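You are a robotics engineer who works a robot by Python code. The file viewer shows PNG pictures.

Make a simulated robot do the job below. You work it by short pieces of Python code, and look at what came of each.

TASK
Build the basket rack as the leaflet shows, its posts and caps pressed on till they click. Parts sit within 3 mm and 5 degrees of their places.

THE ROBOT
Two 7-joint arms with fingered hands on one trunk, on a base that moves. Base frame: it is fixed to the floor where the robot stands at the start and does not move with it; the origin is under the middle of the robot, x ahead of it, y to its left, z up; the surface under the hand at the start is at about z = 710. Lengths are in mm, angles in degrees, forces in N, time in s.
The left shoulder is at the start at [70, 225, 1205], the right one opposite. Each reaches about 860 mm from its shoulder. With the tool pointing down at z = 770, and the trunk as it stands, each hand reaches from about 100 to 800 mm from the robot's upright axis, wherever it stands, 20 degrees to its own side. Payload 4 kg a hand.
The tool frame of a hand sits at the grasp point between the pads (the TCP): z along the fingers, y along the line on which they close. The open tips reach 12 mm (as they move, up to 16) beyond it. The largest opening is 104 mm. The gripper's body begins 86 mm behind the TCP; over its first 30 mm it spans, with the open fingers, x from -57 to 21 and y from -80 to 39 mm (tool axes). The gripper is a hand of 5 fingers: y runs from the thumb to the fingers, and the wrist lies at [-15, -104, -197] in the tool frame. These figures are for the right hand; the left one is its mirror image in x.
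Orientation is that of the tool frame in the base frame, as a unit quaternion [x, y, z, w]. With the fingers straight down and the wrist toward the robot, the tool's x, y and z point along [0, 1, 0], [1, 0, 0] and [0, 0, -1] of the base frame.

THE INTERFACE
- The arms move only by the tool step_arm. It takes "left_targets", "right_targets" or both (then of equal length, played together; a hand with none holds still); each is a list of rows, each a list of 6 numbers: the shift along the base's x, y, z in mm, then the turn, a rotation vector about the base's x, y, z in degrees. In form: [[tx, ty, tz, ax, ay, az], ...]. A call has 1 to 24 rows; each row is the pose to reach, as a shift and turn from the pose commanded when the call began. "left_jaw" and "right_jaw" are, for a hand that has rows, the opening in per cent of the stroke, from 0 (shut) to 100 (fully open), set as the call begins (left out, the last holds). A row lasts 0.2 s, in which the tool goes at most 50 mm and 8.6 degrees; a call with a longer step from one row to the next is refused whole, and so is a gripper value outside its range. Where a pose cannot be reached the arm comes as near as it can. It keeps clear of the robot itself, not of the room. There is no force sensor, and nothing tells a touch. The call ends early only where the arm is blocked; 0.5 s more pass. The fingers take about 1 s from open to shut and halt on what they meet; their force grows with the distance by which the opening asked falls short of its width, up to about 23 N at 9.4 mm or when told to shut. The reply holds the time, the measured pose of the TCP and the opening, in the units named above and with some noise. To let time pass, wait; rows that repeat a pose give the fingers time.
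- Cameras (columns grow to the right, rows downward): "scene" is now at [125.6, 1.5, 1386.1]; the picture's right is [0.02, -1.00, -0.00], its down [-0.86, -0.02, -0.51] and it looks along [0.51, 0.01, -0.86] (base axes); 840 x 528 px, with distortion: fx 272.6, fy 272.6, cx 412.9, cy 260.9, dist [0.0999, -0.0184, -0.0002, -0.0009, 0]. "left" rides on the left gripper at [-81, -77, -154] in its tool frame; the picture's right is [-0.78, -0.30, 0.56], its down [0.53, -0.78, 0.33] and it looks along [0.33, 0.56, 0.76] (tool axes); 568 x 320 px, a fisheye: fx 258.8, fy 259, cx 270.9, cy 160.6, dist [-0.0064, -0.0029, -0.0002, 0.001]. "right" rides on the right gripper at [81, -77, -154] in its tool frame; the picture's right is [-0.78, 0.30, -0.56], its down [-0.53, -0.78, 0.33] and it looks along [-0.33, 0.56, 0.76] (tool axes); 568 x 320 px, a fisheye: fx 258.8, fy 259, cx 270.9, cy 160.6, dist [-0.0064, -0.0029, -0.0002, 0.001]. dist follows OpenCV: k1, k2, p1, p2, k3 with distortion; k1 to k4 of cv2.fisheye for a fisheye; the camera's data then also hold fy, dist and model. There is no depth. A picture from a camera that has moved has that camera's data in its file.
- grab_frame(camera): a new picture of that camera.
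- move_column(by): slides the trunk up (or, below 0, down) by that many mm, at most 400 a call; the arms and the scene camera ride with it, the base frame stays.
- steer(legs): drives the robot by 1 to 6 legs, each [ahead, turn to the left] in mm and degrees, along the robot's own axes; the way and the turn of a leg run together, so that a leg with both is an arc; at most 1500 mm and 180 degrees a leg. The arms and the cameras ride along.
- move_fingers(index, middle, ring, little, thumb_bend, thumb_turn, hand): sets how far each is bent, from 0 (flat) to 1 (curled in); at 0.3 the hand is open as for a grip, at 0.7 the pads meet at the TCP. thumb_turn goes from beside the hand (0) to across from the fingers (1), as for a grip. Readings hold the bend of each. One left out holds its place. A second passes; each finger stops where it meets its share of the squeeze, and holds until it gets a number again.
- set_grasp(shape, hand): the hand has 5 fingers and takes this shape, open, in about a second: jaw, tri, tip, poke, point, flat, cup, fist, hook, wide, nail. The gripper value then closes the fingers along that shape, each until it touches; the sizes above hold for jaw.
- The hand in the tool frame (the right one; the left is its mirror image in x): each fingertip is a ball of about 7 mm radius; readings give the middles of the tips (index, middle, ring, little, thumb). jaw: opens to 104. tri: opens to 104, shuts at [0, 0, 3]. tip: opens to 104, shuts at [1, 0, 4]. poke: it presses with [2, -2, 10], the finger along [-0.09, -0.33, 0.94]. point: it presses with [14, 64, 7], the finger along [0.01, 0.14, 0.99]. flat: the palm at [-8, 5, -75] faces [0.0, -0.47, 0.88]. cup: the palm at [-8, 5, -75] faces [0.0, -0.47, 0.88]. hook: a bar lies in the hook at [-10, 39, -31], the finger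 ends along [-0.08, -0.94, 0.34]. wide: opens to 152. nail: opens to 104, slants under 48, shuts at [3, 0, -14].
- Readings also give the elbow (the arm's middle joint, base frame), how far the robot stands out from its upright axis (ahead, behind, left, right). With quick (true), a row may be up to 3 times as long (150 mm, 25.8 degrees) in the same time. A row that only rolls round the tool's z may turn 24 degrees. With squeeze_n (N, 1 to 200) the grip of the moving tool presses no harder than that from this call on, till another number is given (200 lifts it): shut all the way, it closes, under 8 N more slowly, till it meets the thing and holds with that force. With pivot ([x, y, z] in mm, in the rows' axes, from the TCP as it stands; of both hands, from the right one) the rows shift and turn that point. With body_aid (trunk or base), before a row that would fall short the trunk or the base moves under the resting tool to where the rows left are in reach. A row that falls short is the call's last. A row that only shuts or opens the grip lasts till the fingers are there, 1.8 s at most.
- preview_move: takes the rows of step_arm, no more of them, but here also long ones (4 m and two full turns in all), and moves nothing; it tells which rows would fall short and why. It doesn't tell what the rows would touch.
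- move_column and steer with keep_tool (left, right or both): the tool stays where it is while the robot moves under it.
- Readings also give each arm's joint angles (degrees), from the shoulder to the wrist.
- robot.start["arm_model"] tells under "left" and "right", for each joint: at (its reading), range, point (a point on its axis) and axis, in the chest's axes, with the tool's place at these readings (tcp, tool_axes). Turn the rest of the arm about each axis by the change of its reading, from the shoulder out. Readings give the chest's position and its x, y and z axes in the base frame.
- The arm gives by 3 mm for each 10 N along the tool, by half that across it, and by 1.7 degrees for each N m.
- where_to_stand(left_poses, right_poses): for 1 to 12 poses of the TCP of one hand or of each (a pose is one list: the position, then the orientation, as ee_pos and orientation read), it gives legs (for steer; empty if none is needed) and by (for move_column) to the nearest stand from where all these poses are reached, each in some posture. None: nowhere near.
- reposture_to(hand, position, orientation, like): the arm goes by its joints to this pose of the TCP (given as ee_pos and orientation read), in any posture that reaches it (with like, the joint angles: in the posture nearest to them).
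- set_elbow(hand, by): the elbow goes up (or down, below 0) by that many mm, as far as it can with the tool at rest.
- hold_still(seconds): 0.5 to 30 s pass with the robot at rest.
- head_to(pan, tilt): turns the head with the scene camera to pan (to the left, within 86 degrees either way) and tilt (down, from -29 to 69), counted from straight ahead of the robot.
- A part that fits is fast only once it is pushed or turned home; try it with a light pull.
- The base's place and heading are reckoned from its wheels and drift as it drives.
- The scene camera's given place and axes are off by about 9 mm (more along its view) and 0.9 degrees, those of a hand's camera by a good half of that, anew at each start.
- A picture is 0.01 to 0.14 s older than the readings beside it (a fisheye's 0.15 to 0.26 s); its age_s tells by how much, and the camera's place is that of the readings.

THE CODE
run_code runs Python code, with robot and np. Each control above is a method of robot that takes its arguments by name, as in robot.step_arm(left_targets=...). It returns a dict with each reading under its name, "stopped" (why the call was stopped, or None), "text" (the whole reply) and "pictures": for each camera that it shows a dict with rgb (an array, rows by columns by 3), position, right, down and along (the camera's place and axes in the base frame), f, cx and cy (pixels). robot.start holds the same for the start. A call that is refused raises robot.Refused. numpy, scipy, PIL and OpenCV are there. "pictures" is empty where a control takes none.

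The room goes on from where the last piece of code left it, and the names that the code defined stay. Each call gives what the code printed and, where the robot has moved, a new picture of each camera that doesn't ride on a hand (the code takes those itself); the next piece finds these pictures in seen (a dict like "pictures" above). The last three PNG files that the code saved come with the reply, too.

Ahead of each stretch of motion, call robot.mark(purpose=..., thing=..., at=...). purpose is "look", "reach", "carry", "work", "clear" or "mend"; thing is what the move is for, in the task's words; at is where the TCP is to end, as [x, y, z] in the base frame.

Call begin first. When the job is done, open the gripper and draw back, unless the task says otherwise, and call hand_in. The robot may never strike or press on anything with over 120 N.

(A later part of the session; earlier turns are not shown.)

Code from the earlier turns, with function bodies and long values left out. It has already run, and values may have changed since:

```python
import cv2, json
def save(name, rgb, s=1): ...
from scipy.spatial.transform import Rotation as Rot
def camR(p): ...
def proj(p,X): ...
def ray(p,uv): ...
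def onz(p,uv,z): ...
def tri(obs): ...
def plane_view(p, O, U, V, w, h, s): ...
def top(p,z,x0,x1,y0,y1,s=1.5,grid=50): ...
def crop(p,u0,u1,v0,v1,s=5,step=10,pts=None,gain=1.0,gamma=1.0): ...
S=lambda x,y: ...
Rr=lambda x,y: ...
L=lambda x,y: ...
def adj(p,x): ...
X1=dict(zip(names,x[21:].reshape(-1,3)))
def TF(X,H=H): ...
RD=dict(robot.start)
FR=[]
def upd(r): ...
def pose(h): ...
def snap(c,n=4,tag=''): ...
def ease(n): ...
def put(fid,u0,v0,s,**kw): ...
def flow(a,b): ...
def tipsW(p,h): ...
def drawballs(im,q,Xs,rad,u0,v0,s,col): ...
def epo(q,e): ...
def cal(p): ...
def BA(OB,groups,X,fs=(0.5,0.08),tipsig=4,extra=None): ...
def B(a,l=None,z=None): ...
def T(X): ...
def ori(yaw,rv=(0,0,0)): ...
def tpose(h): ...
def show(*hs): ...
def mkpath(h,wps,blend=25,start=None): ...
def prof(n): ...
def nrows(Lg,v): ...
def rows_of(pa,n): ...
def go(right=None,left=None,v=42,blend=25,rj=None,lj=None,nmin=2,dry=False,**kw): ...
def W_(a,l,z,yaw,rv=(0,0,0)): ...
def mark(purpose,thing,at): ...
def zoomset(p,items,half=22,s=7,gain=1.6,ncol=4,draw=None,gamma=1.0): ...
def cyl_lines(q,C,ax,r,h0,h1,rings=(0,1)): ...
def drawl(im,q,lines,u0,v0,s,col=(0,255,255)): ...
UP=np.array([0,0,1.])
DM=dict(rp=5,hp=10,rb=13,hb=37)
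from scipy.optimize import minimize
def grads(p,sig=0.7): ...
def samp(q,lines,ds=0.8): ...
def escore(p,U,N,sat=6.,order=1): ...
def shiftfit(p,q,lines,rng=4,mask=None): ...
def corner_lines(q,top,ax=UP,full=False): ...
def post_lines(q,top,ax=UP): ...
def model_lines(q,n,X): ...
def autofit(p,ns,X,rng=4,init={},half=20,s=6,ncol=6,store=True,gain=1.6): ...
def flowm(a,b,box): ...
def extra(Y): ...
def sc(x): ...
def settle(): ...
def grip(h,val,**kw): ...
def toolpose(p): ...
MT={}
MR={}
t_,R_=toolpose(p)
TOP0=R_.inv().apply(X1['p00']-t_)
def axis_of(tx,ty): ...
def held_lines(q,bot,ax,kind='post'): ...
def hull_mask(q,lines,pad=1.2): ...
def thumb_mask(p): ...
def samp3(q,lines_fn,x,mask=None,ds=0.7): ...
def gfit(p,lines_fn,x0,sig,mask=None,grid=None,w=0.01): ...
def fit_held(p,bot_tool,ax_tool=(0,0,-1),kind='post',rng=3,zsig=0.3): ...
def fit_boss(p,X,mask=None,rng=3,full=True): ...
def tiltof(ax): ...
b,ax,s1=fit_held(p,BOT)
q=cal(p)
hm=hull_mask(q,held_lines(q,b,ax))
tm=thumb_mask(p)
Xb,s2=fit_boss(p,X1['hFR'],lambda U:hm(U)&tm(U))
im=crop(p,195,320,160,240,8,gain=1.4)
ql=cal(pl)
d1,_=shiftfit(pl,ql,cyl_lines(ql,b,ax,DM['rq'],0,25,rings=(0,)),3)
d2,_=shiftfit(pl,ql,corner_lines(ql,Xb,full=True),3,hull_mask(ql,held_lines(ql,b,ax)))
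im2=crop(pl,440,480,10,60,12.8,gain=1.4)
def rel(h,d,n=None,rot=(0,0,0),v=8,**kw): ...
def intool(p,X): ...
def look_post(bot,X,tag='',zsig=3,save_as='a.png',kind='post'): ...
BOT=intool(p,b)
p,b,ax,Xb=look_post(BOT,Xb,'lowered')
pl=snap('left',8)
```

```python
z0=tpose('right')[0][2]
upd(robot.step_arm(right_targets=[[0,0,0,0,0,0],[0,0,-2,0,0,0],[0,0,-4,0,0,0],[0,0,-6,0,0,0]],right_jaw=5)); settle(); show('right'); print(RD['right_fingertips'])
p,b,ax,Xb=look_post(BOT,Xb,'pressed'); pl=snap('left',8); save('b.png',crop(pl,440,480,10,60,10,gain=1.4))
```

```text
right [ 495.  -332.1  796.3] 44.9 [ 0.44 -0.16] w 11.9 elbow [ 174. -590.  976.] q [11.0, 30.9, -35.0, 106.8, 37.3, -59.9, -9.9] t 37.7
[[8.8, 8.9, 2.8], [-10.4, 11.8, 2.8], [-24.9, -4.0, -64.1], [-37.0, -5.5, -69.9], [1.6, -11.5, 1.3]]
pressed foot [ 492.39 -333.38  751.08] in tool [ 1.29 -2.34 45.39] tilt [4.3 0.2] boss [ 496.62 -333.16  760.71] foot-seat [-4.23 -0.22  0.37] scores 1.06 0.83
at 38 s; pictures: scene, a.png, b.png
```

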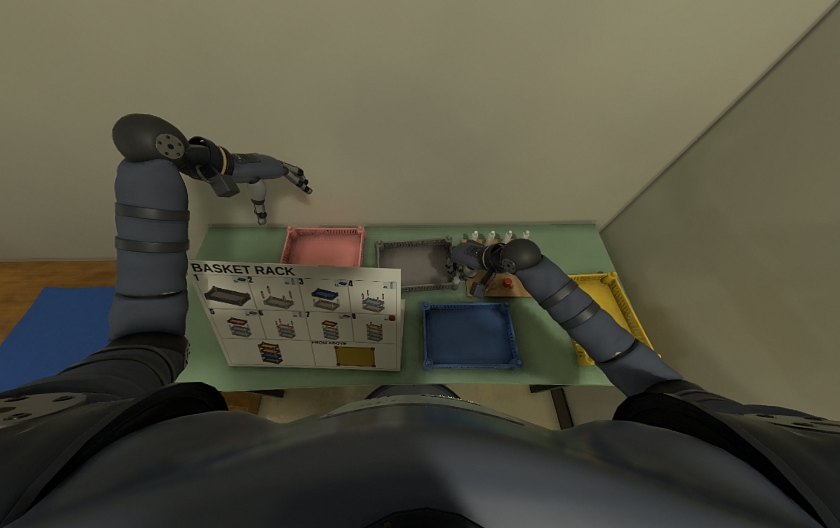

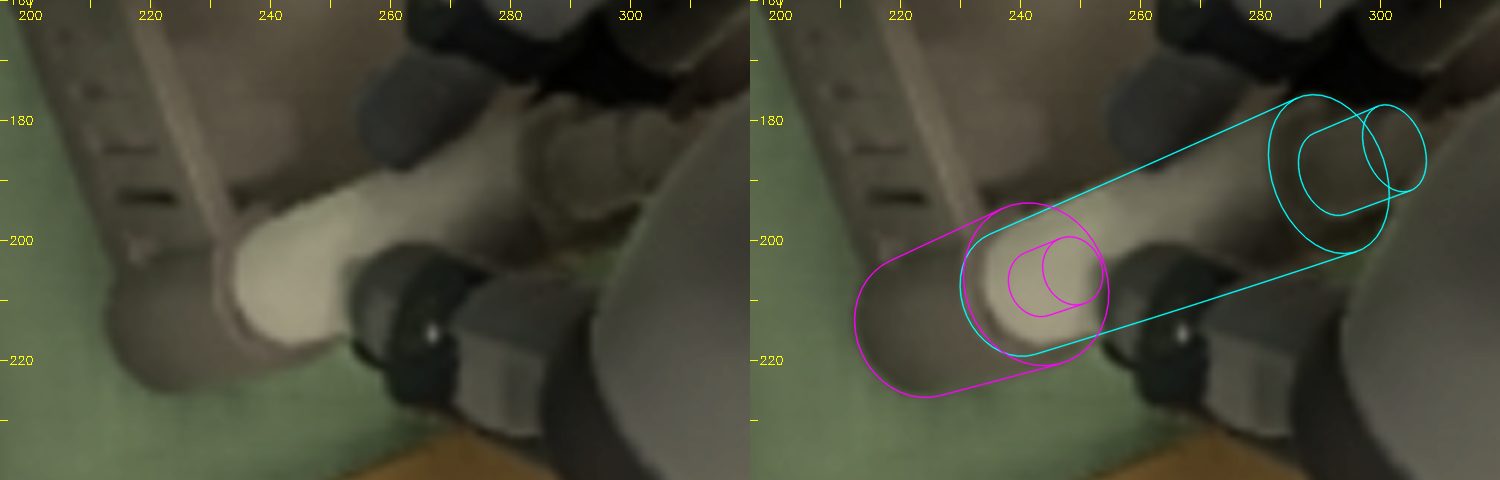

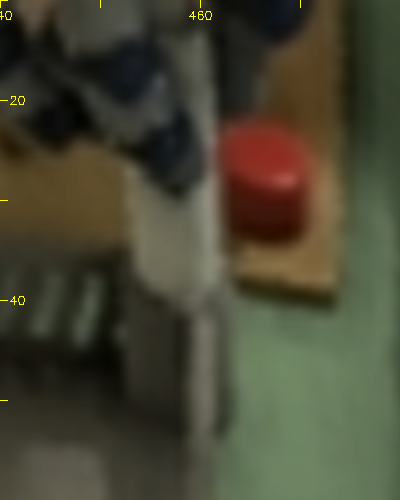

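```python
def fit_seated(p,X,kind='post',g0=1.0):
    q=cal(p); tm=thumb_mask(p) if p['cam']=='right' else (lambda U:np.ones(len(U),bool))
    r=DM['rq'] if kind=='post' else DM['rc']; hh=20 if kind=='post' else DM['hc']
    def L1(x): return cyl_lines(q,np.array([x[0],x[1],X[2]-10+x[2]]),UP,r,0,hh,rings=(0,))
    def L2(x): return cyl_lines(q,np.array([x[0],x[1],X[2]]),UP,DM['rb'],-50,-10)
    x0=np.r_[X[:2],g0]; hm=hull_mask(q,cyl_lines(q,np.r_[X[:2],X[2]-10],UP,r,0,65 if kind=='post' else hh),1.0)
    A=samp3(q,L1,x0,tm); Bb=samp3(q,L2,x0,lambda U:tm(U)&hm(U))
    cost=lambda x:-escore(p,*A(x),order=3)-escore(p,*Bb(x),order=3)
    best=min([minimize(cost,x0+[0,0,g],method='Nelder-Mead',options=dict(initial_simplex=np.vstack([x0+[0,0,g],x0+[0,0,g]+0.5*np.eye(3)]),xatol=0.02,fatol=1e-4)) for g in(-1,1)],key=lambda s:s.fun)
    return best.x,-best.fun
for f in (FR[-4],FR[-2]):
    x,s_=fit_seated(f,Xb); print(f['tag'],T(np.r_[x[:2],0]).round(2),'gap',x[2].round(2),s_)
for f in (FR[-3],FR[-1]):
    x,s_=fit_seated(f,Xb+B(1.5,0,0)); print('left',T(np.r_[x[:2],0]).round(2),'gap',x[2].round(2),s_)
save('a.png',np.hstack([crop(f,205,265,185,232,12,gain=1.5) for f in (FR[-4],FR[-2])]))
```

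```text
lowered [ 497.26 -333.08    0.  ] gap 2.82 2.4996897642395854
pressed [ 496.11 -333.04    0.  ] gap 1.76 2.690620584479734
left [ 498.54 -336.19    0.  ] gap -1.79 2.7225038831937267
left [ 497.91 -332.8     0.  ] gap -1.52 2.97954292410172
at 38 s; pictures: a.png
```

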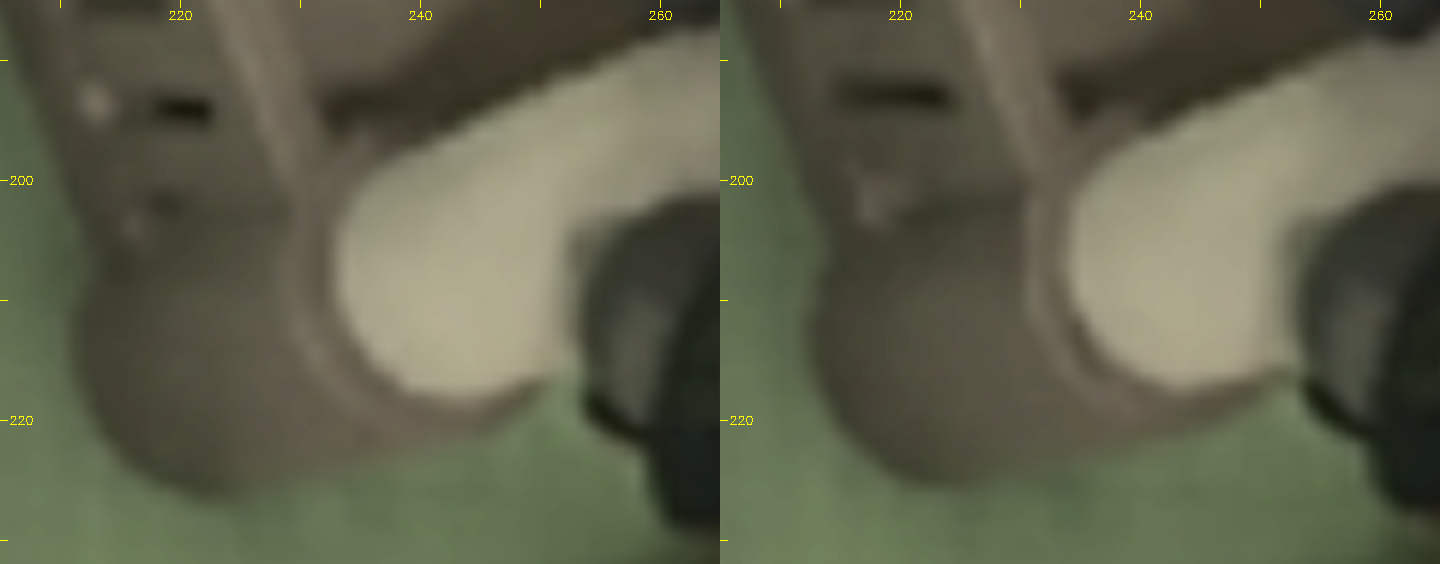

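```python
rel('right',[0,0,-5],n=3); settle(); show('right'); print(RD['right_fingertips'])
p=snap('right',10,'pressed2'); x,s_=fit_seated(p,Xb); print(T(np.r_[x[:2],0]).round(2),'gap',x[2].round(2),s_)
save('a.png',np.hstack([crop(f,205,315,165,232,7,gain=1.5) for f in (FR[-3],FR[-1])]))
```

```text
right [ 495.4 -331.   796.2] 44.77 [ 0.6  -0.13] w 12.2 elbow [ 178. -591.  973.] q [11.0, 30.8, -35.0, 106.5, 37.3, -59.5, -10.1] t 39.1
[[8.8, 8.9, 2.8], [-9.8, 11.4, 1.7], [-24.9, -4.0, -64.1], [-37.0, -5.5, -69.9], [0.9, -13.2, 1.6]]
[ 498.47 -332.88    0.  ] gap 1.52 2.495631098398478
at 39 s; pictures: scene, a.png
```

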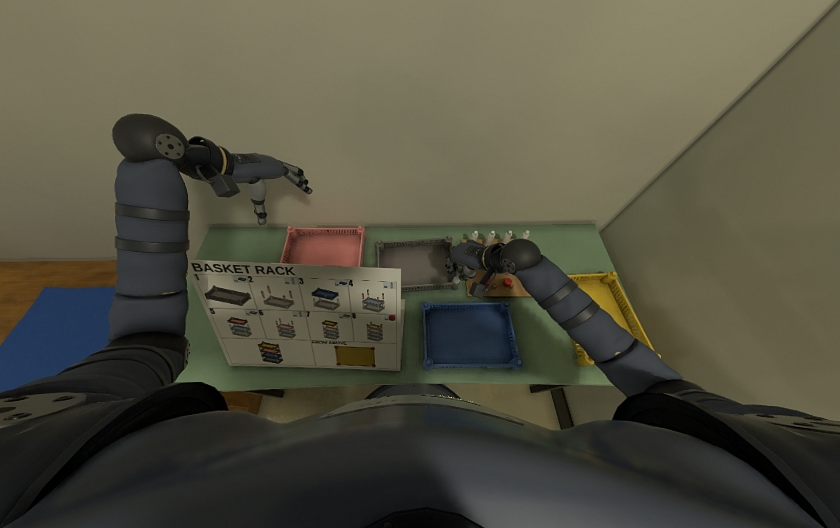

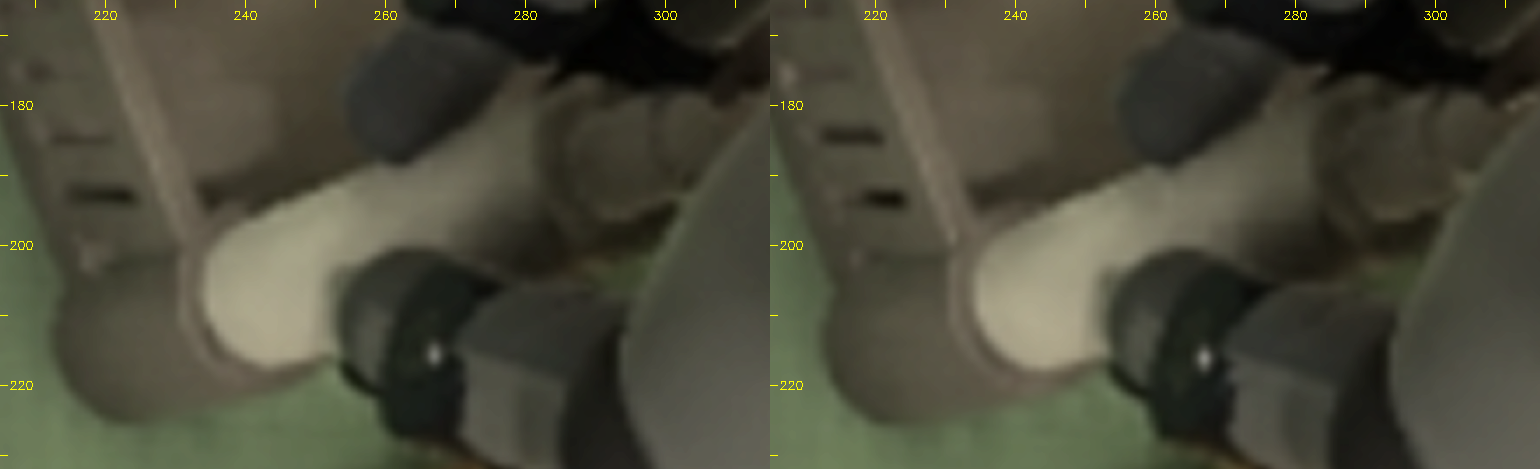

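```python
rel('right',[0,0,16],n=4); settle(); show('right'); print(RD['right_fingertips'])
p=snap('right',10,'pull'); x,s_=fit_seated(p,Xb+[0,0,tpose('right')[0][2]-796.5]); print(T(np.r_[x[:2],0]).round(2),'gap',x[2].round(2),s_)
save('a.png',np.hstack([crop(f,205,315,165,232,7,gain=1.5) for f in (FR[-2],FR[-1])]))
```

```text
right [ 496.1 -333.4  804.5] 44.9 [ 0.22 -0.29] w 11.0 elbow [ 177. -594.  974.] q [11.4, 31.2, -34.8, 107.8, 37.6, -61.2, -9.3] t 40.8
[[8.9, 9.6, 2.5], [-10.2, 13.1, 3.1], [-24.9, -4.0, -64.1], [-37.0, -5.5, -69.9], [1.2, -12.4, 2.6]]
[ 495.95 -334.9     0.  ] gap 1.76 2.49804251657595
at 41 s; pictures: scene, a.png
```

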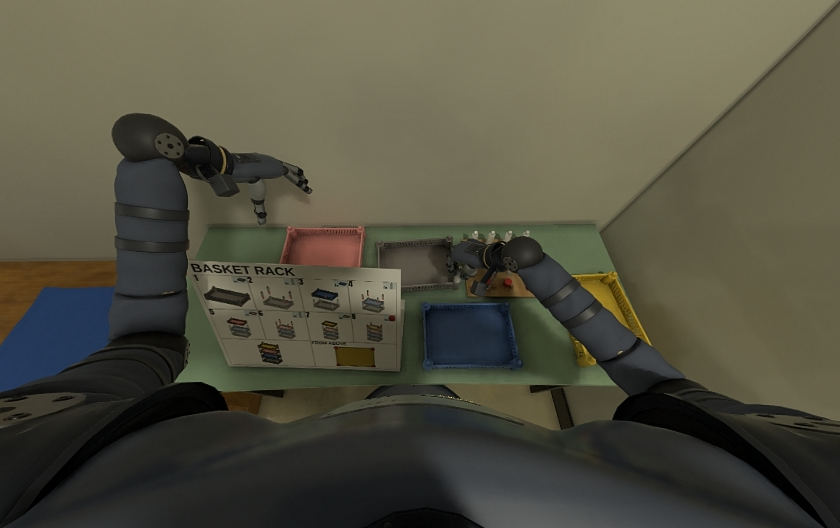

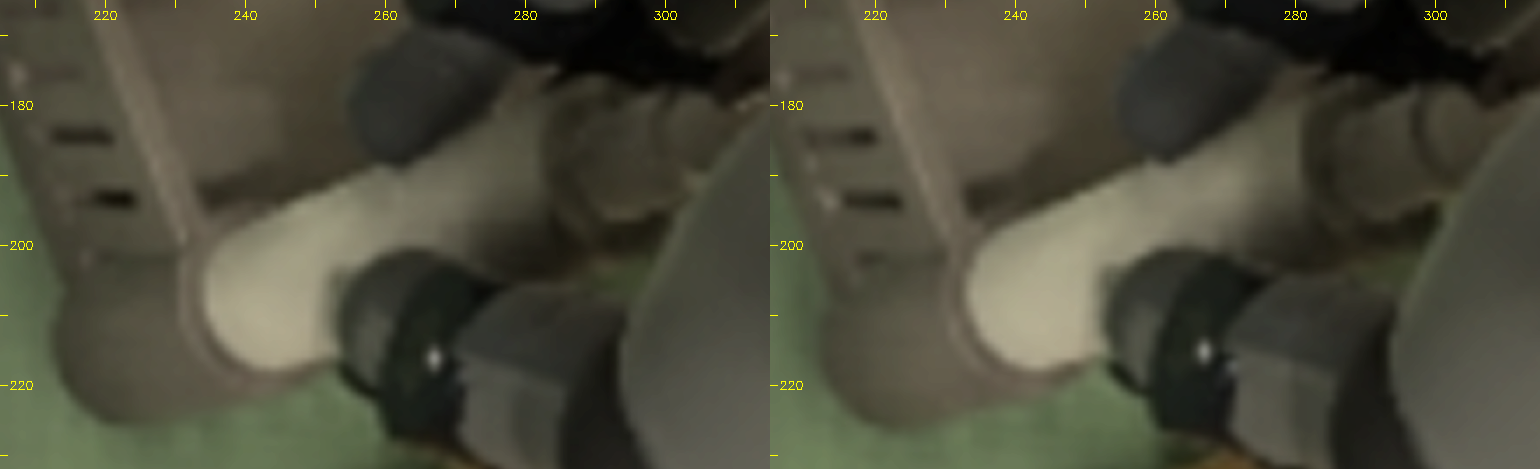

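```python
mark('work','post 1',[496,-333,797])
rel('right',[0,0,-8],n=2)
def leave_and_go(h,wps,jaw,hold=2,v=42,blend=25,**kw):
    """opens the fingers, waits `hold` rows for them, then runs the path in the same call"""
    pa=mkpath(h,wps,blend); n=nrows(pa[1][-1],v); rows=np.vstack([np.zeros((hold,6)),rows_of(pa,n)])
    return run_rows({h:rows},**{h+'_jaw':jaw},**kw)
def run_rows(rows,**first):
    n=len(next(iter(rows.values()))); prev={h:np.zeros(6) for h in rows}; nch=int(np.ceil(n/24)); b=np.round(np.linspace(0,n,nch+1)).astype(int)
    for c in range(nch):
        a={}
        for h,r in rows.items():
            rr=r[b[c]:b[c+1]].copy(); Rp=Rot.from_rotvec(np.radians(prev[h][3:]))
            rr[:,:3]-=prev[h][:3]; rr[:,3:]=np.degrees((Rot.from_rotvec(np.radians(rr[:,3:]))*Rp.inv()).as_rotvec())
            a[h+'_targets']=rr.round(3).tolist(); prev[h]=r[b[c+1]-1]
        res=upd(robot.step_arm(**a,**(first if c==0 else {})))
        if res['stopped']: print(res['text']); break
    return res
show('right'); c=tpose('right')[0]; g=T(X1['p10'])
mark('clear','post 1',[c[0],c[1],850])
leave_and_go('right',[W_(c[0],c[1],850,45),W_(g[0]-8,g[1]+6,850,45)],35,v=35,blend=15)
mark('reach','post 2',[g[0],g[1],768])
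go(right=[W_(g[0]-.3,g[1]-.3,825,45),W_(g[0]-.3,g[1]-.3,768,45)],v=30,blend=12); settle(); show('right')
p=snap('right',8,'at p10'); pl=snap('left',8); q=cal(p)
X1['q1FR']=np.r_[Xb[:2],825.7]
im=crop(p,60,360,60,300,4.5,gain=1.4)
for X in(X1['p10'],X1['q1FR']): drawl(im,q,post_lines(q,X),60,60,4.5)
save('a.png',im)
```

```text
right [ 497.6 -331.2  795.8] 44.9 [ 0.38 -0.25] w 11.2 elbow [ 176. -591.  976.] q [11.4, 30.8, -35.1, 106.7, 37.4, -60.2, -9.8] t 41.4
right [ 587.9 -397.6  768.9] 45.01 [ 0.22 -0.29] w 37.7 elbow [ 233. -585.  993.] q [22.5, 29.4, -33.0, 82.8, 52.5, -54.9, -28.6] t 46.3
at 46 s; pictures: scene, a.png
```

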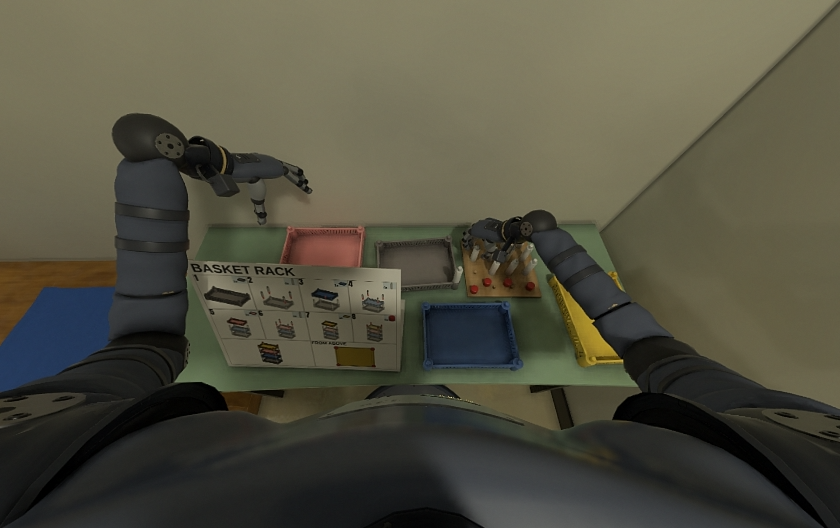

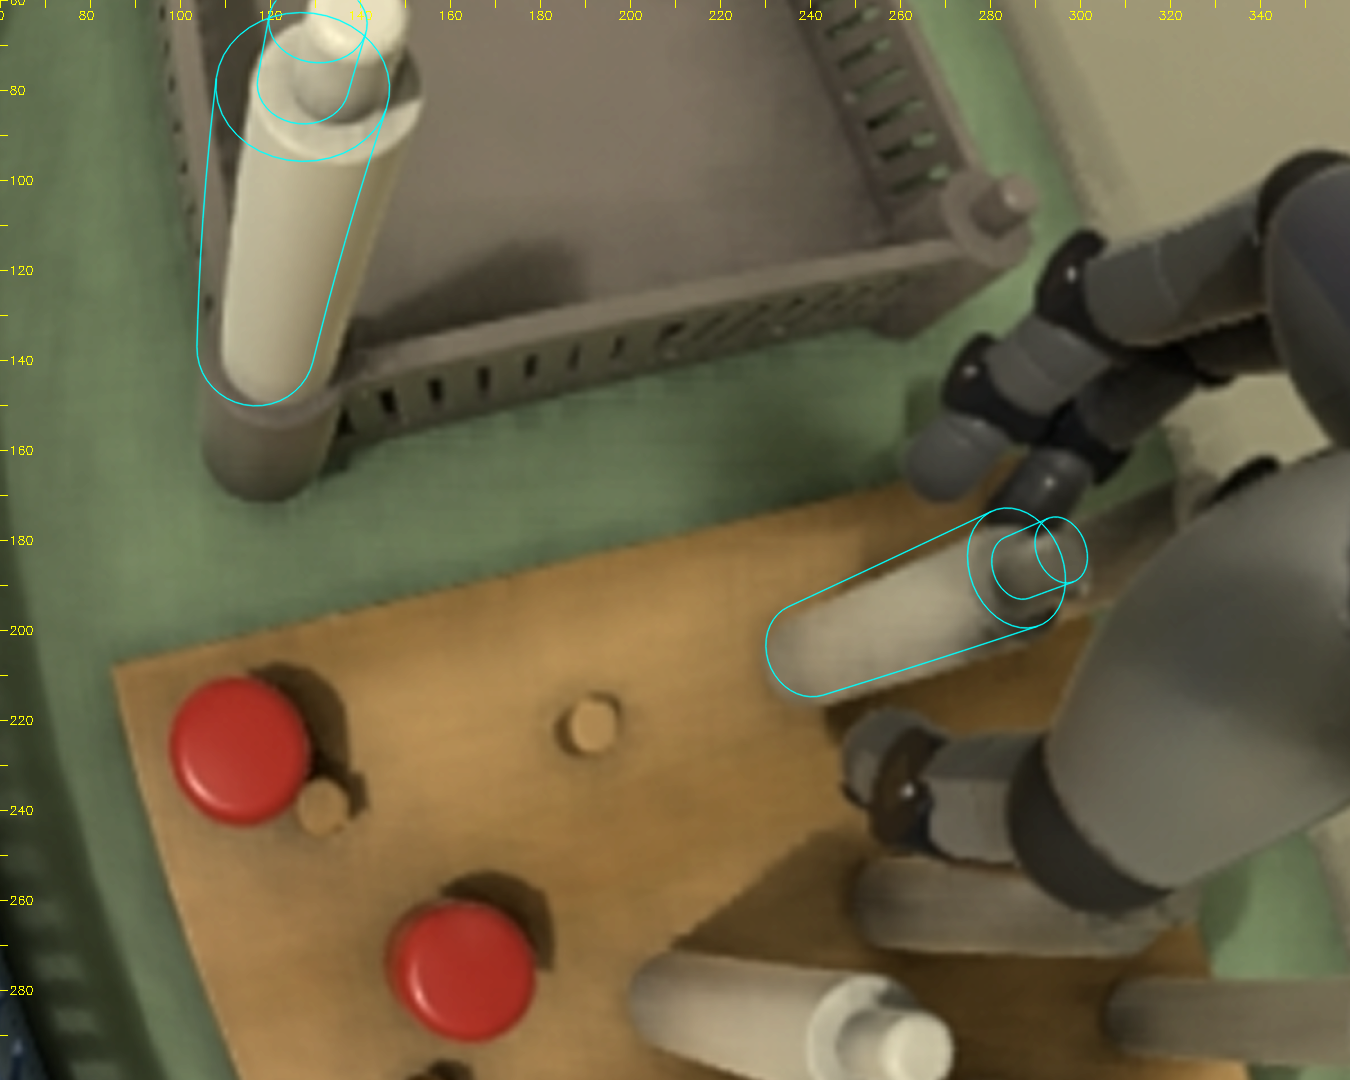

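```python
def fit_post(p,X,mask=None,rng=3):
    q=cal(p); x,s_=gfit(p,lambda x:post_lines(q,np.array([x[0],x[1],X[2]])),X[:2],[8,8],mask,grid=((0,1),rng,0.6)); return np.r_[x,X[2]],s_
Xq,s_=fit_post(p,X1['q1FR']+B(3,0,0)); print(T(Xq).round(2),s_)
# free fit: radius, length, gap
hm=hull_mask(q,post_lines(q,Xq),1.0)
def La(x): return cyl_lines(q,np.array([x[0],x[1],750.7+x[2]]),UP,x[3],0,x[4])+cyl_lines(q,np.array([x[0],x[1],750.7+x[2]+x[4]]),UP,x[5],0,x[6])
def Lb(x): return cyl_lines(q,np.array([x[0],x[1],750.7]),UP,x[7],-x[8],0)
x0=np.r_[Xq[:2],0,9.1,65,4.8,10,11.9,40]; A=samp3(q,La,x0); Bb=samp3(q,Lb,x0,hm)
s_=minimize(lambda x:-escore(p,*A(x),order=3)-escore(p,*Bb(x),order=3),x0,method='Powell'); x=s_.x; print(T(np.r_[x[:2],0]).round(2),x[2:].round(2))
im=crop(p,90,170,45,180,7,gain=1.3); raw=im.copy(); drawl(im,q,La(x),90,45,7); drawl(im,q,Lb(x),90,45,7,(255,0,255)); save('a.png',np.hstack([raw,im]))
Xp,s_=fit_post(p,X1['p10'],thumb_mask(p)); print('p10',T(Xp).round(2),'pred',T(X1['p10']).round(2),'in tool',intool(p,Xp).round(2),s_)
Xc,s_=fit_boss(p,X1['hBR']+B(2,0,0)); print('BR',T(Xc).round(2),s_)
```

```text
[ 500.28 -333.63  825.7 ] 1.3821009391935932
[ 499.94 -334.44    0.  ] [ 1.28  8.98 64.66  4.92 11.16 11.91 38.05]
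p10 [ 587.21 -399.53  795.68] pred [ 588.14 -397.4   795.68] in tool [  0.5   -0.14 -27.9 ] 1.1695495759304078
BR [ 645.25 -325.02  760.75] 0.8591466745593639
at 46 s; pictures: a.png
```

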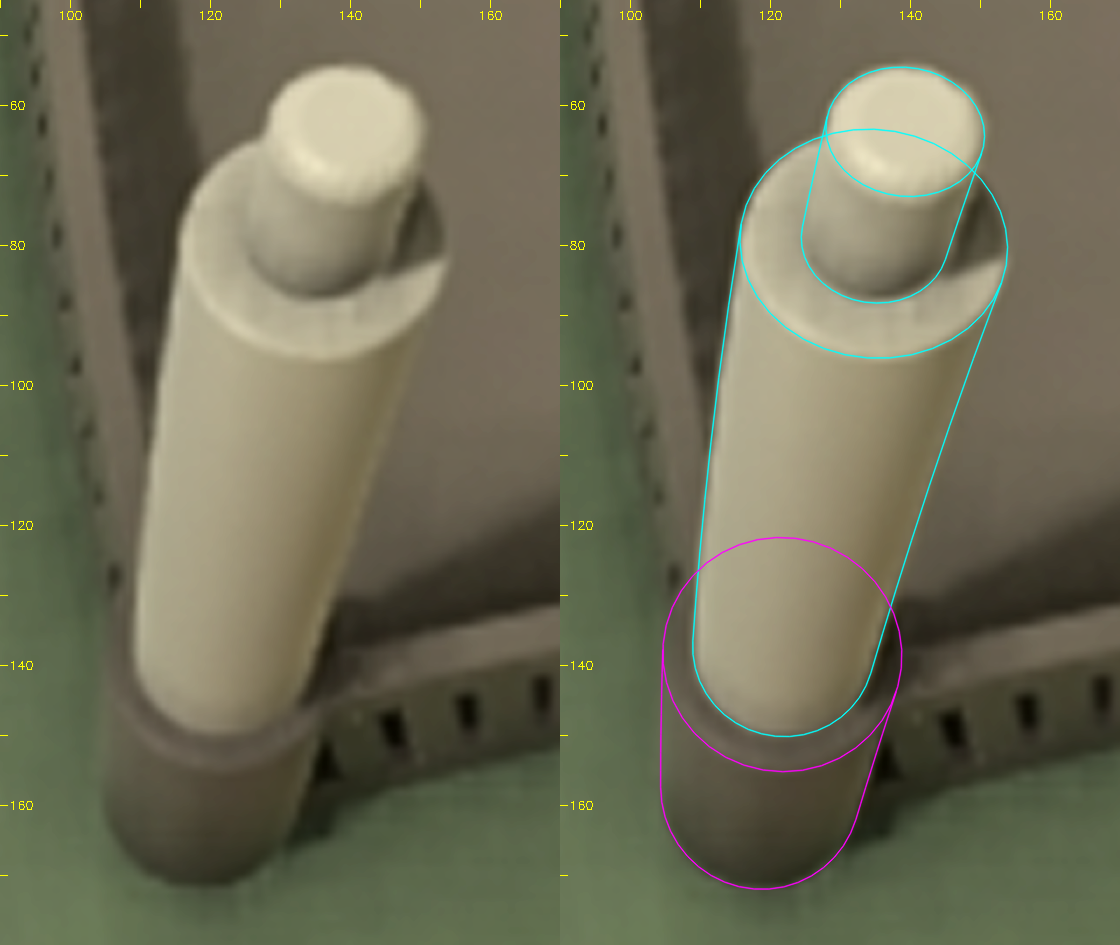

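```python
DM.update(rq=9.0,hq=65,rp=4.9,hp=10.5,hb=38.5)
TOP0=intool(p,Xp); BOT=TOP0+[0,0,75.5]
ql=cal(pl); dd=[]
for n in('kFR','kBR','bBL'):
    Xr,_=fit_boss(pl,X1[n],full=False); dd.append(Xr-X1[n])
print('left cam bias',T(np.array(dd)).round(1)); bias=np.mean(dd,0)
for n in('hFL','hBL'):
    Xr,s_=fit_boss(pl,X1[n]+bias+B(2,0,0),full=False); X1['c'+n[1:]]=Xr-bias; print(n,T(Xr-bias).round(1),s_)
mark('reach','post 2',tpose('right')[0]); grip('right',9); show('right')
c=tpose('right')[0]; g=T(X1['cFL'])
wps=[W_(c[0],c[1],835,45),W_(555,-270,835,92),W_(g[0]+12,g[1]-16,830,130),W_(g[0],g[1],816,130)]
go(right=wps,blend=[18,60,10],dry=True);
```

```text
left cam bias [[ 0.  -0.4  0. ]
 [-0.5 -0.9  0. ]
 [-0.2  0.1  0. ]]
hFL [ 487.5 -115.7  760.7] 0.6515225062299028
hBL [ 632.1 -107.   760.8] 1.0155522979243143
right [ 588.  -397.7  768.9] 45.01 [ 0.22 -0.29] w 13.4 elbow [ 233. -585.  993.] q [22.5, 29.4, -33.0, 82.8, 52.5, -54.9, -28.6] t 47.6
16 rows: every row is in reach
right fingertips at the last pose, as now bent (base frame): [[478.0, 78.0, 810.0], [486.0, 94.0, 810.0], [511.0, 98.0, 873.0], [517.0, 109.0, 879.0], [504.0, 75.0, 811.0]]
at 48 s; pictures: scene
```

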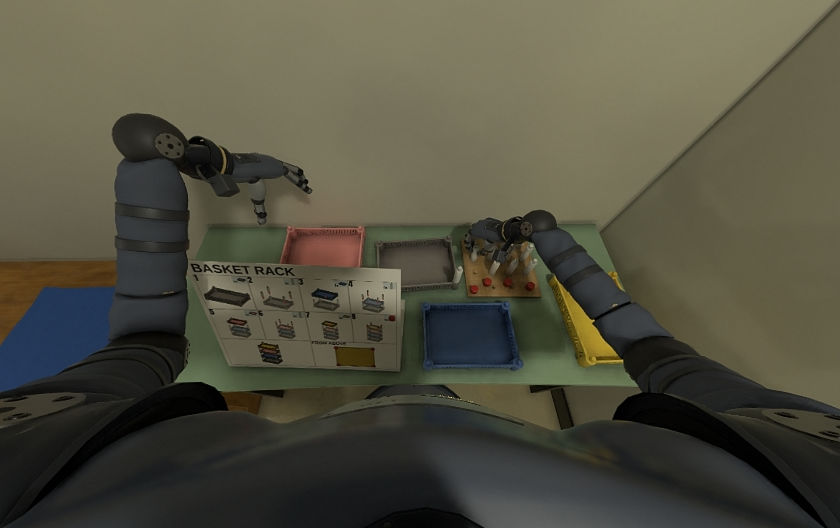

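```python
mark('carry','post 2',[g[0],g[1],816])
go(right=wps,blend=[18,60,10],v=38); settle(); show('right')
p,b,ax,Xb=look_post(BOT,X1['cFL'],'hover FL',zsig=0.3); pl=snap('left',8)
save('b.png',crop(pl,380,520,60,170,6,gain=1.4))
```

```text
right [ 487.6 -115.5  812.8] 129.92 [-0.08 -0.24] w 13.6 elbow [ 352. -408. 1032.] q [45.1, -2.0, -60.0, 61.0, 73.6, -84.4, -83.5] t 52.0
hover FL foot [ 486.   -119.22  765.08] in tool [ 2.8  -0.58 47.54] tilt [0.9 3.7] boss [ 486.71 -118.3   760.75] foot-seat [-0.71 -0.92 14.34] scores 1.30 0.86
at 52 s; pictures: scene, a.png, b.png
```

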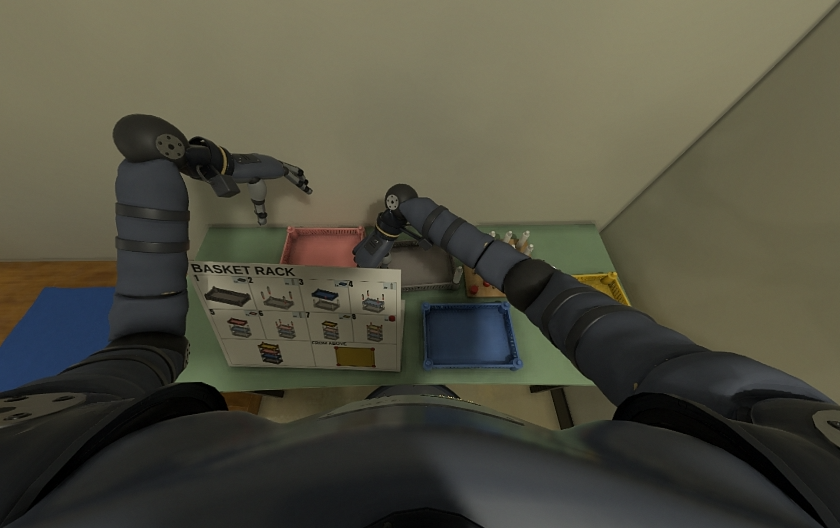

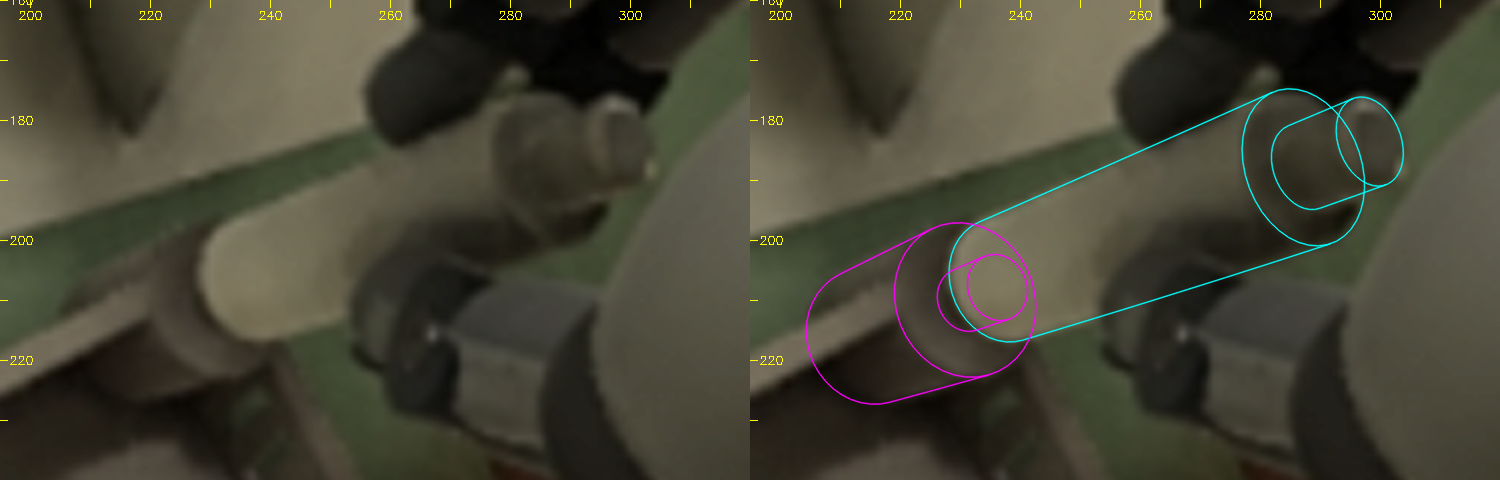

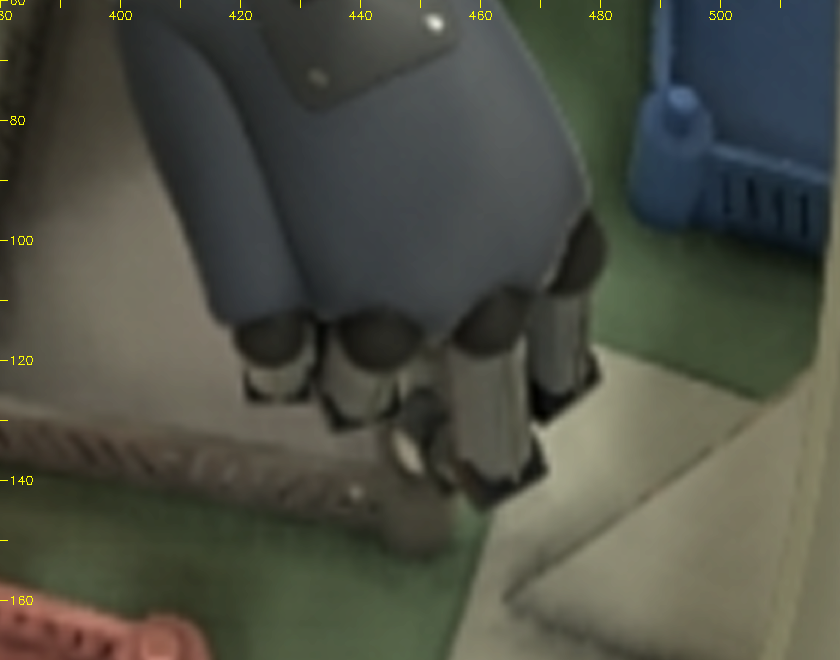

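```python
def seat(p,b,ax,Xb,thing,tiltfix=(0,0),press=10,jaw=5,pull=15,kind='post',hp=10):
    t,R=toolpose(p); e=T(Xb-b); dz=e[2]-hp          # way down to the seat
    z_h=tpose('right')[0][2]; z_seat=z_h+dz; rv=B(tiltfix[1],-tiltfix[0],0)
    mark('work',thing,T(t)+[e[0],e[1],dz])
    n=4; rows=[list(np.r_[B(e[0],e[1],z),rv].round(3)) for z in (min(-1,(dz+hp)*.4),dz+hp-1,dz*.5+(hp+dz)*.5-1,dz)]
    upd(robot.step_arm(right_targets=rows,pivot=(b-t).round(1).tolist()))
    z1=tpose('right')[0][2]; print('lowered: above seat by %.1f'%(z1-z_seat))
    if z1-z_seat>5: return False
    upd(robot.step_arm(right_targets=[[0,0,0,0,0,0]]+[[0,0,-press*k/4,0,0,0] for k in(1,2,3,4)],right_jaw=jaw))
    z2=tpose('right')[0][2]; print('pressed: above seat by %.1f'%(z2-z_seat),'w',RD['right_gripper_width'])
    rel('right',[0,0,pull],n=3); settle(); z3=tpose('right')[0][2]; print('pulled: above seat by %.1f'%(z3-z_seat))
    global LIFT; LIFT=z3-z2
    pp=snap('right',8,'pull'); x,s_=fit_seated(pp,Xb+[0,0,LIFT-1.5],kind); print('lift %.1f gap %.2f score %.2f'%(LIFT,x[2],s_),T(np.r_[x[:2],0]).round(1))
    save('a.png',crop(pp,195,320,160,240,6,gain=1.5)); return True
ok=seat(p,b,ax,Xb,'post 2',tiltfix=(0.5,2.0)); show('right')
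```

```text
lowered: above seat by 2.5
pressed: above seat by -0.5 w 12.8
pulled: above seat by 5.0
lift 5.5 gap 1.34 score 2.33 [ 487.4 -113.8    0. ]
right [ 488.  -115.4  803.5] 129.93 [0.29 1.9 ] w 12.1 elbow [ 356. -419. 1033.] q [45.7, -0.3, -62.9, 61.1, 77.4, -80.9, -85.3] t 56.5
at 57 s; pictures: scene, a.png
```

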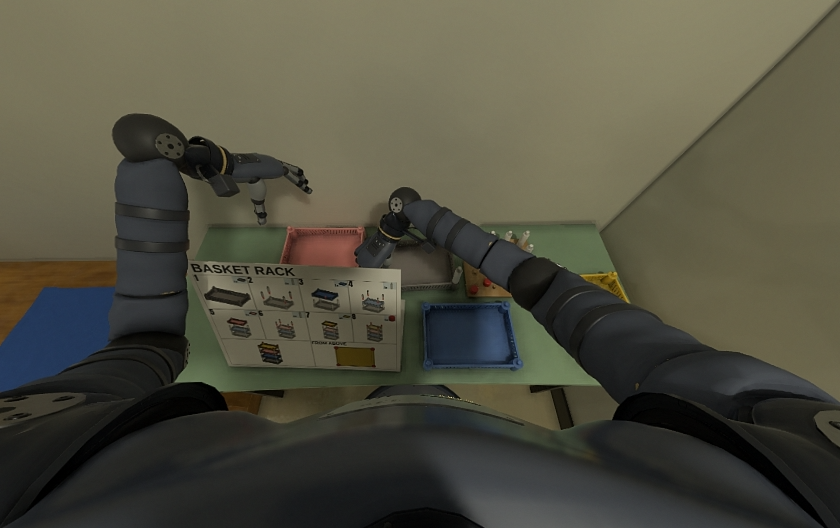

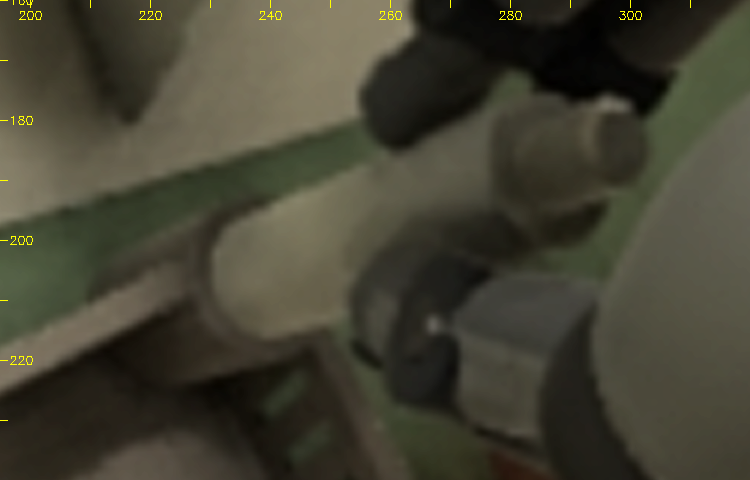

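```python
def set_down(thing):
    c=tpose('right')[0]; mark('work',thing,c-[0,0,LIFT]); rel('right',[0,0,-(LIFT+0.5)],n=2)
def at_post(n,half_draw=True):
    settle(); show('right'); p=snap('right',8,'at '+n); q=cal(p)
    Xp,s_=fit_post(p,X1[n],thumb_mask(p)); it=intool(p,Xp); print(n,T(Xp).round(1),'pred',T(X1[n]).round(1),'in tool',it.round(2),'score %.2f'%s_)
    im=crop(p,195,330,150,250,5,gain=1.4); drawl(im,q,post_lines(q,Xp),195,150,5); save('b.png',im)
    return p,it
def close_on(it,jaw=9,tol=1.2,target=(0.2,0.3)):
    e=np.r_[it[:2]-target,0]; d=pose('right')[1].apply(e); d[2]=0
    if np.linalg.norm(e)>tol: print('centring by',T(d).round(1)); upd(robot.step_arm(right_targets=[list(np.r_[d,0,0,0].round(2))]*2,right_jaw=24))
    else: e*=0
    grip('right',jaw); show('right'); return it-e
set_down('post 2'); c=tpose('right')[0]; g=T(X1['p20'])
mark('reach','post 3',[g[0],g[1],768])
leave_and_go('right',[W_(c[0],c[1],852,130),W_(560,-260,856,90),W_(g[0]-.3,g[1]-.3,840,45),W_(g[0]-.3,g[1]-.3,768,45)],35,v=38,blend=[12,60,22])
p,it=at_post('p20'); pl=snap('left',8)
save('a.png',crop(pl,300,520,0,190,4,gain=1.4))
```

```text
right [ 634.  -397.5  766.6] 45.13 [ 0.1  -0.06] w 35.2 elbow [ 277. -577. 1011.] q [32.9, 28.1, -41.3, 70.5, 59.7, -50.7, -31.7] t 62.9
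p20 [ 636.8 -398.8  795.7] pred [ 636.6 -398.4  795.7] in tool [ -2.21   1.35 -28.28] score 1.20
at 63 s; pictures: scene, b.png, a.png
```

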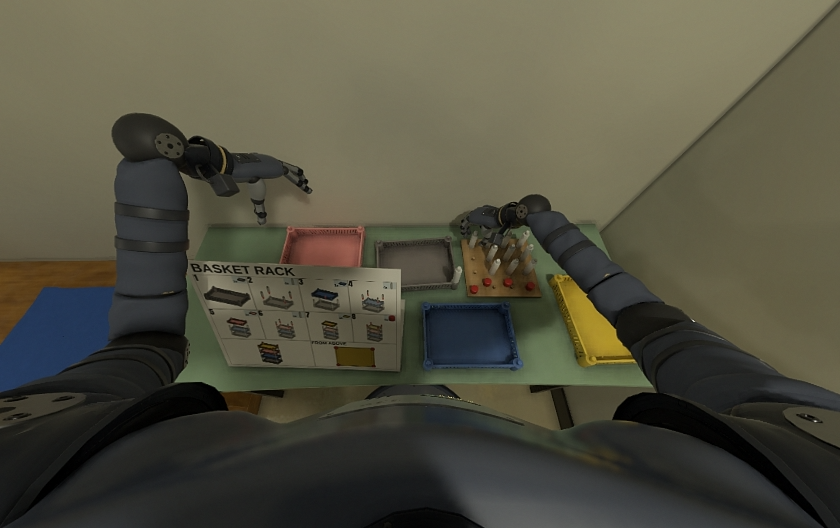

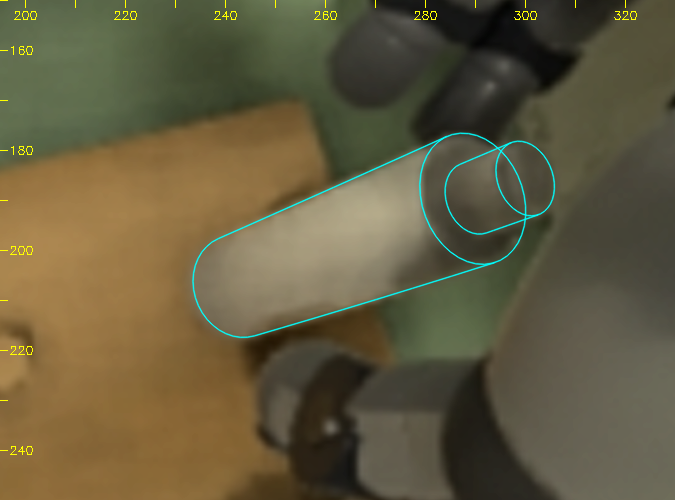

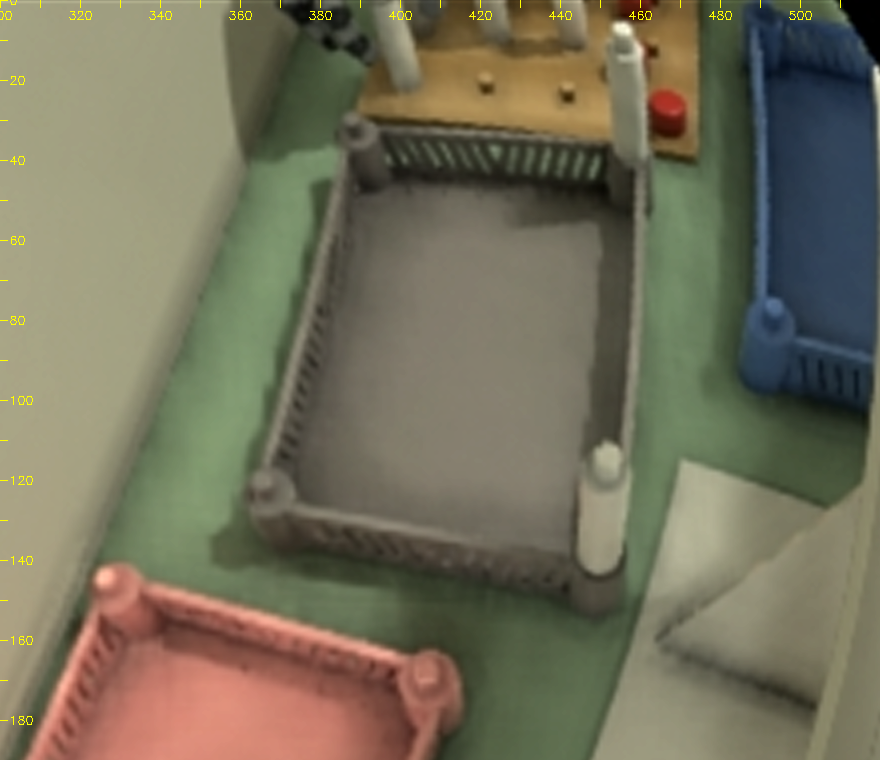

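```python
def left_locate(pl,X,refs=('kFR','kBR','bBL'),rng=4):
    dd=[fit_boss(pl,X1[n],full=False)[0]-X1[n] for n in refs]; bias=np.mean(dd,0) if refs else 0
    Xr,s_=fit_boss(pl,X+bias,full=False,rng=rng); print('left cam:',T(Xr-bias).round(1),'%.2f'%s_); return Xr-bias
X1['cBL']=left_locate(pl,X1['cBL'])
it=close_on(it); BOT=it+[0,0,75.5]
c=tpose('right')[0]; g=T(X1['cBL'])
mark('carry','post 3',[g[0],g[1],816])
go(right=[W_(c[0],c[1],838,45),W_(g[0]-4,g[1]-10,834,55),W_(g[0],g[1],816,55)],blend=[18,14],v=38); settle(); show('right')
p,b,ax,Xb=look_post(BOT,X1['cBL'],'hover BL',zsig=0.3)
```

```text
left cam: [ 633.2 -105.7  760.8] 1.10
centring by [ 2.5 -1.   0. ]
right [ 638.1 -398.4  767. ] 45.13 [ 0.1  -0.06] w 14.3 elbow [ 286. -578. 1012.] q [33.4, 27.9, -41.3, 69.8, 60.1, -50.8, -32.2] t 64.9
right [ 632.9 -106.   817. ] 55.21 [-0.11 -0.2 ] w 13.4 elbow [ 356. -405. 1034.] q [45.8, -2.4, -55.8, 58.2, 43.2, -53.7, -13.6] t 68.5
hover BL foot [ 631.09 -106.33  769.87] in tool [ 1.2  -1.42 47.23] tilt [2.2 2.4] boss [ 632.12 -105.66  760.76] foot-seat [-1.03 -0.67 19.12] scores 1.53 0.93
at 68 s; pictures: scene, a.png
```

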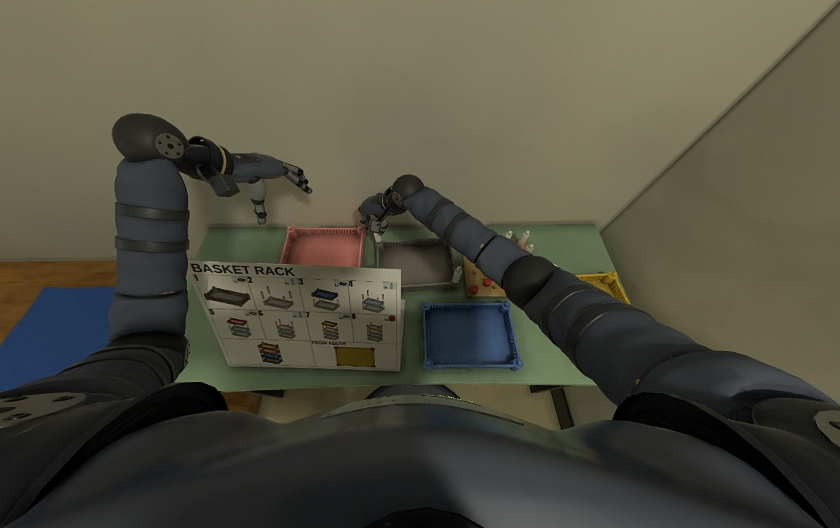

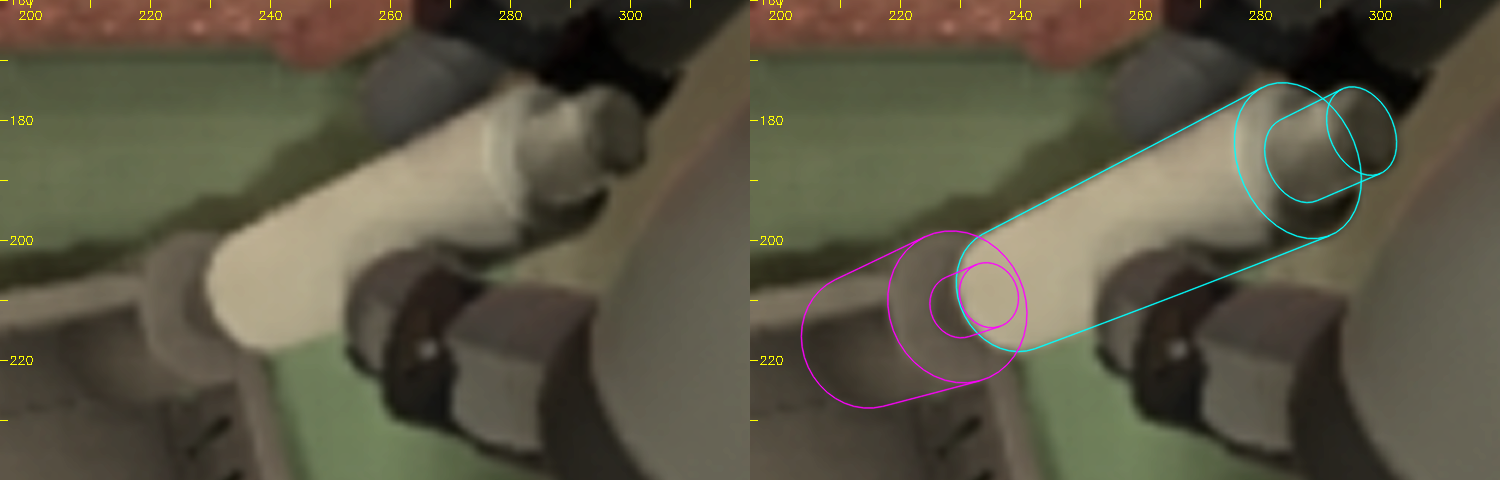

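```python
ok=seat(p,b,ax,Xb,'post 3',tiltfix=(1.3,2.0)); show('right')
```

```text
lowered: above seat by 1.4
pressed: above seat by -1.3 w 12.4
pulled: above seat by 3.4
lift 4.7 gap 1.49 score 2.76 [ 632.3 -106.4    0. ]
right [ 633.6 -106.2  801.3] 55.1 [1.2  1.95] w 11.6 elbow [ 359. -419. 1036.] q [46.5, -0.2, -61.6, 57.2, 47.8, -46.7, -12.8] t 72.7
at 73 s; pictures: scene, a.png
```

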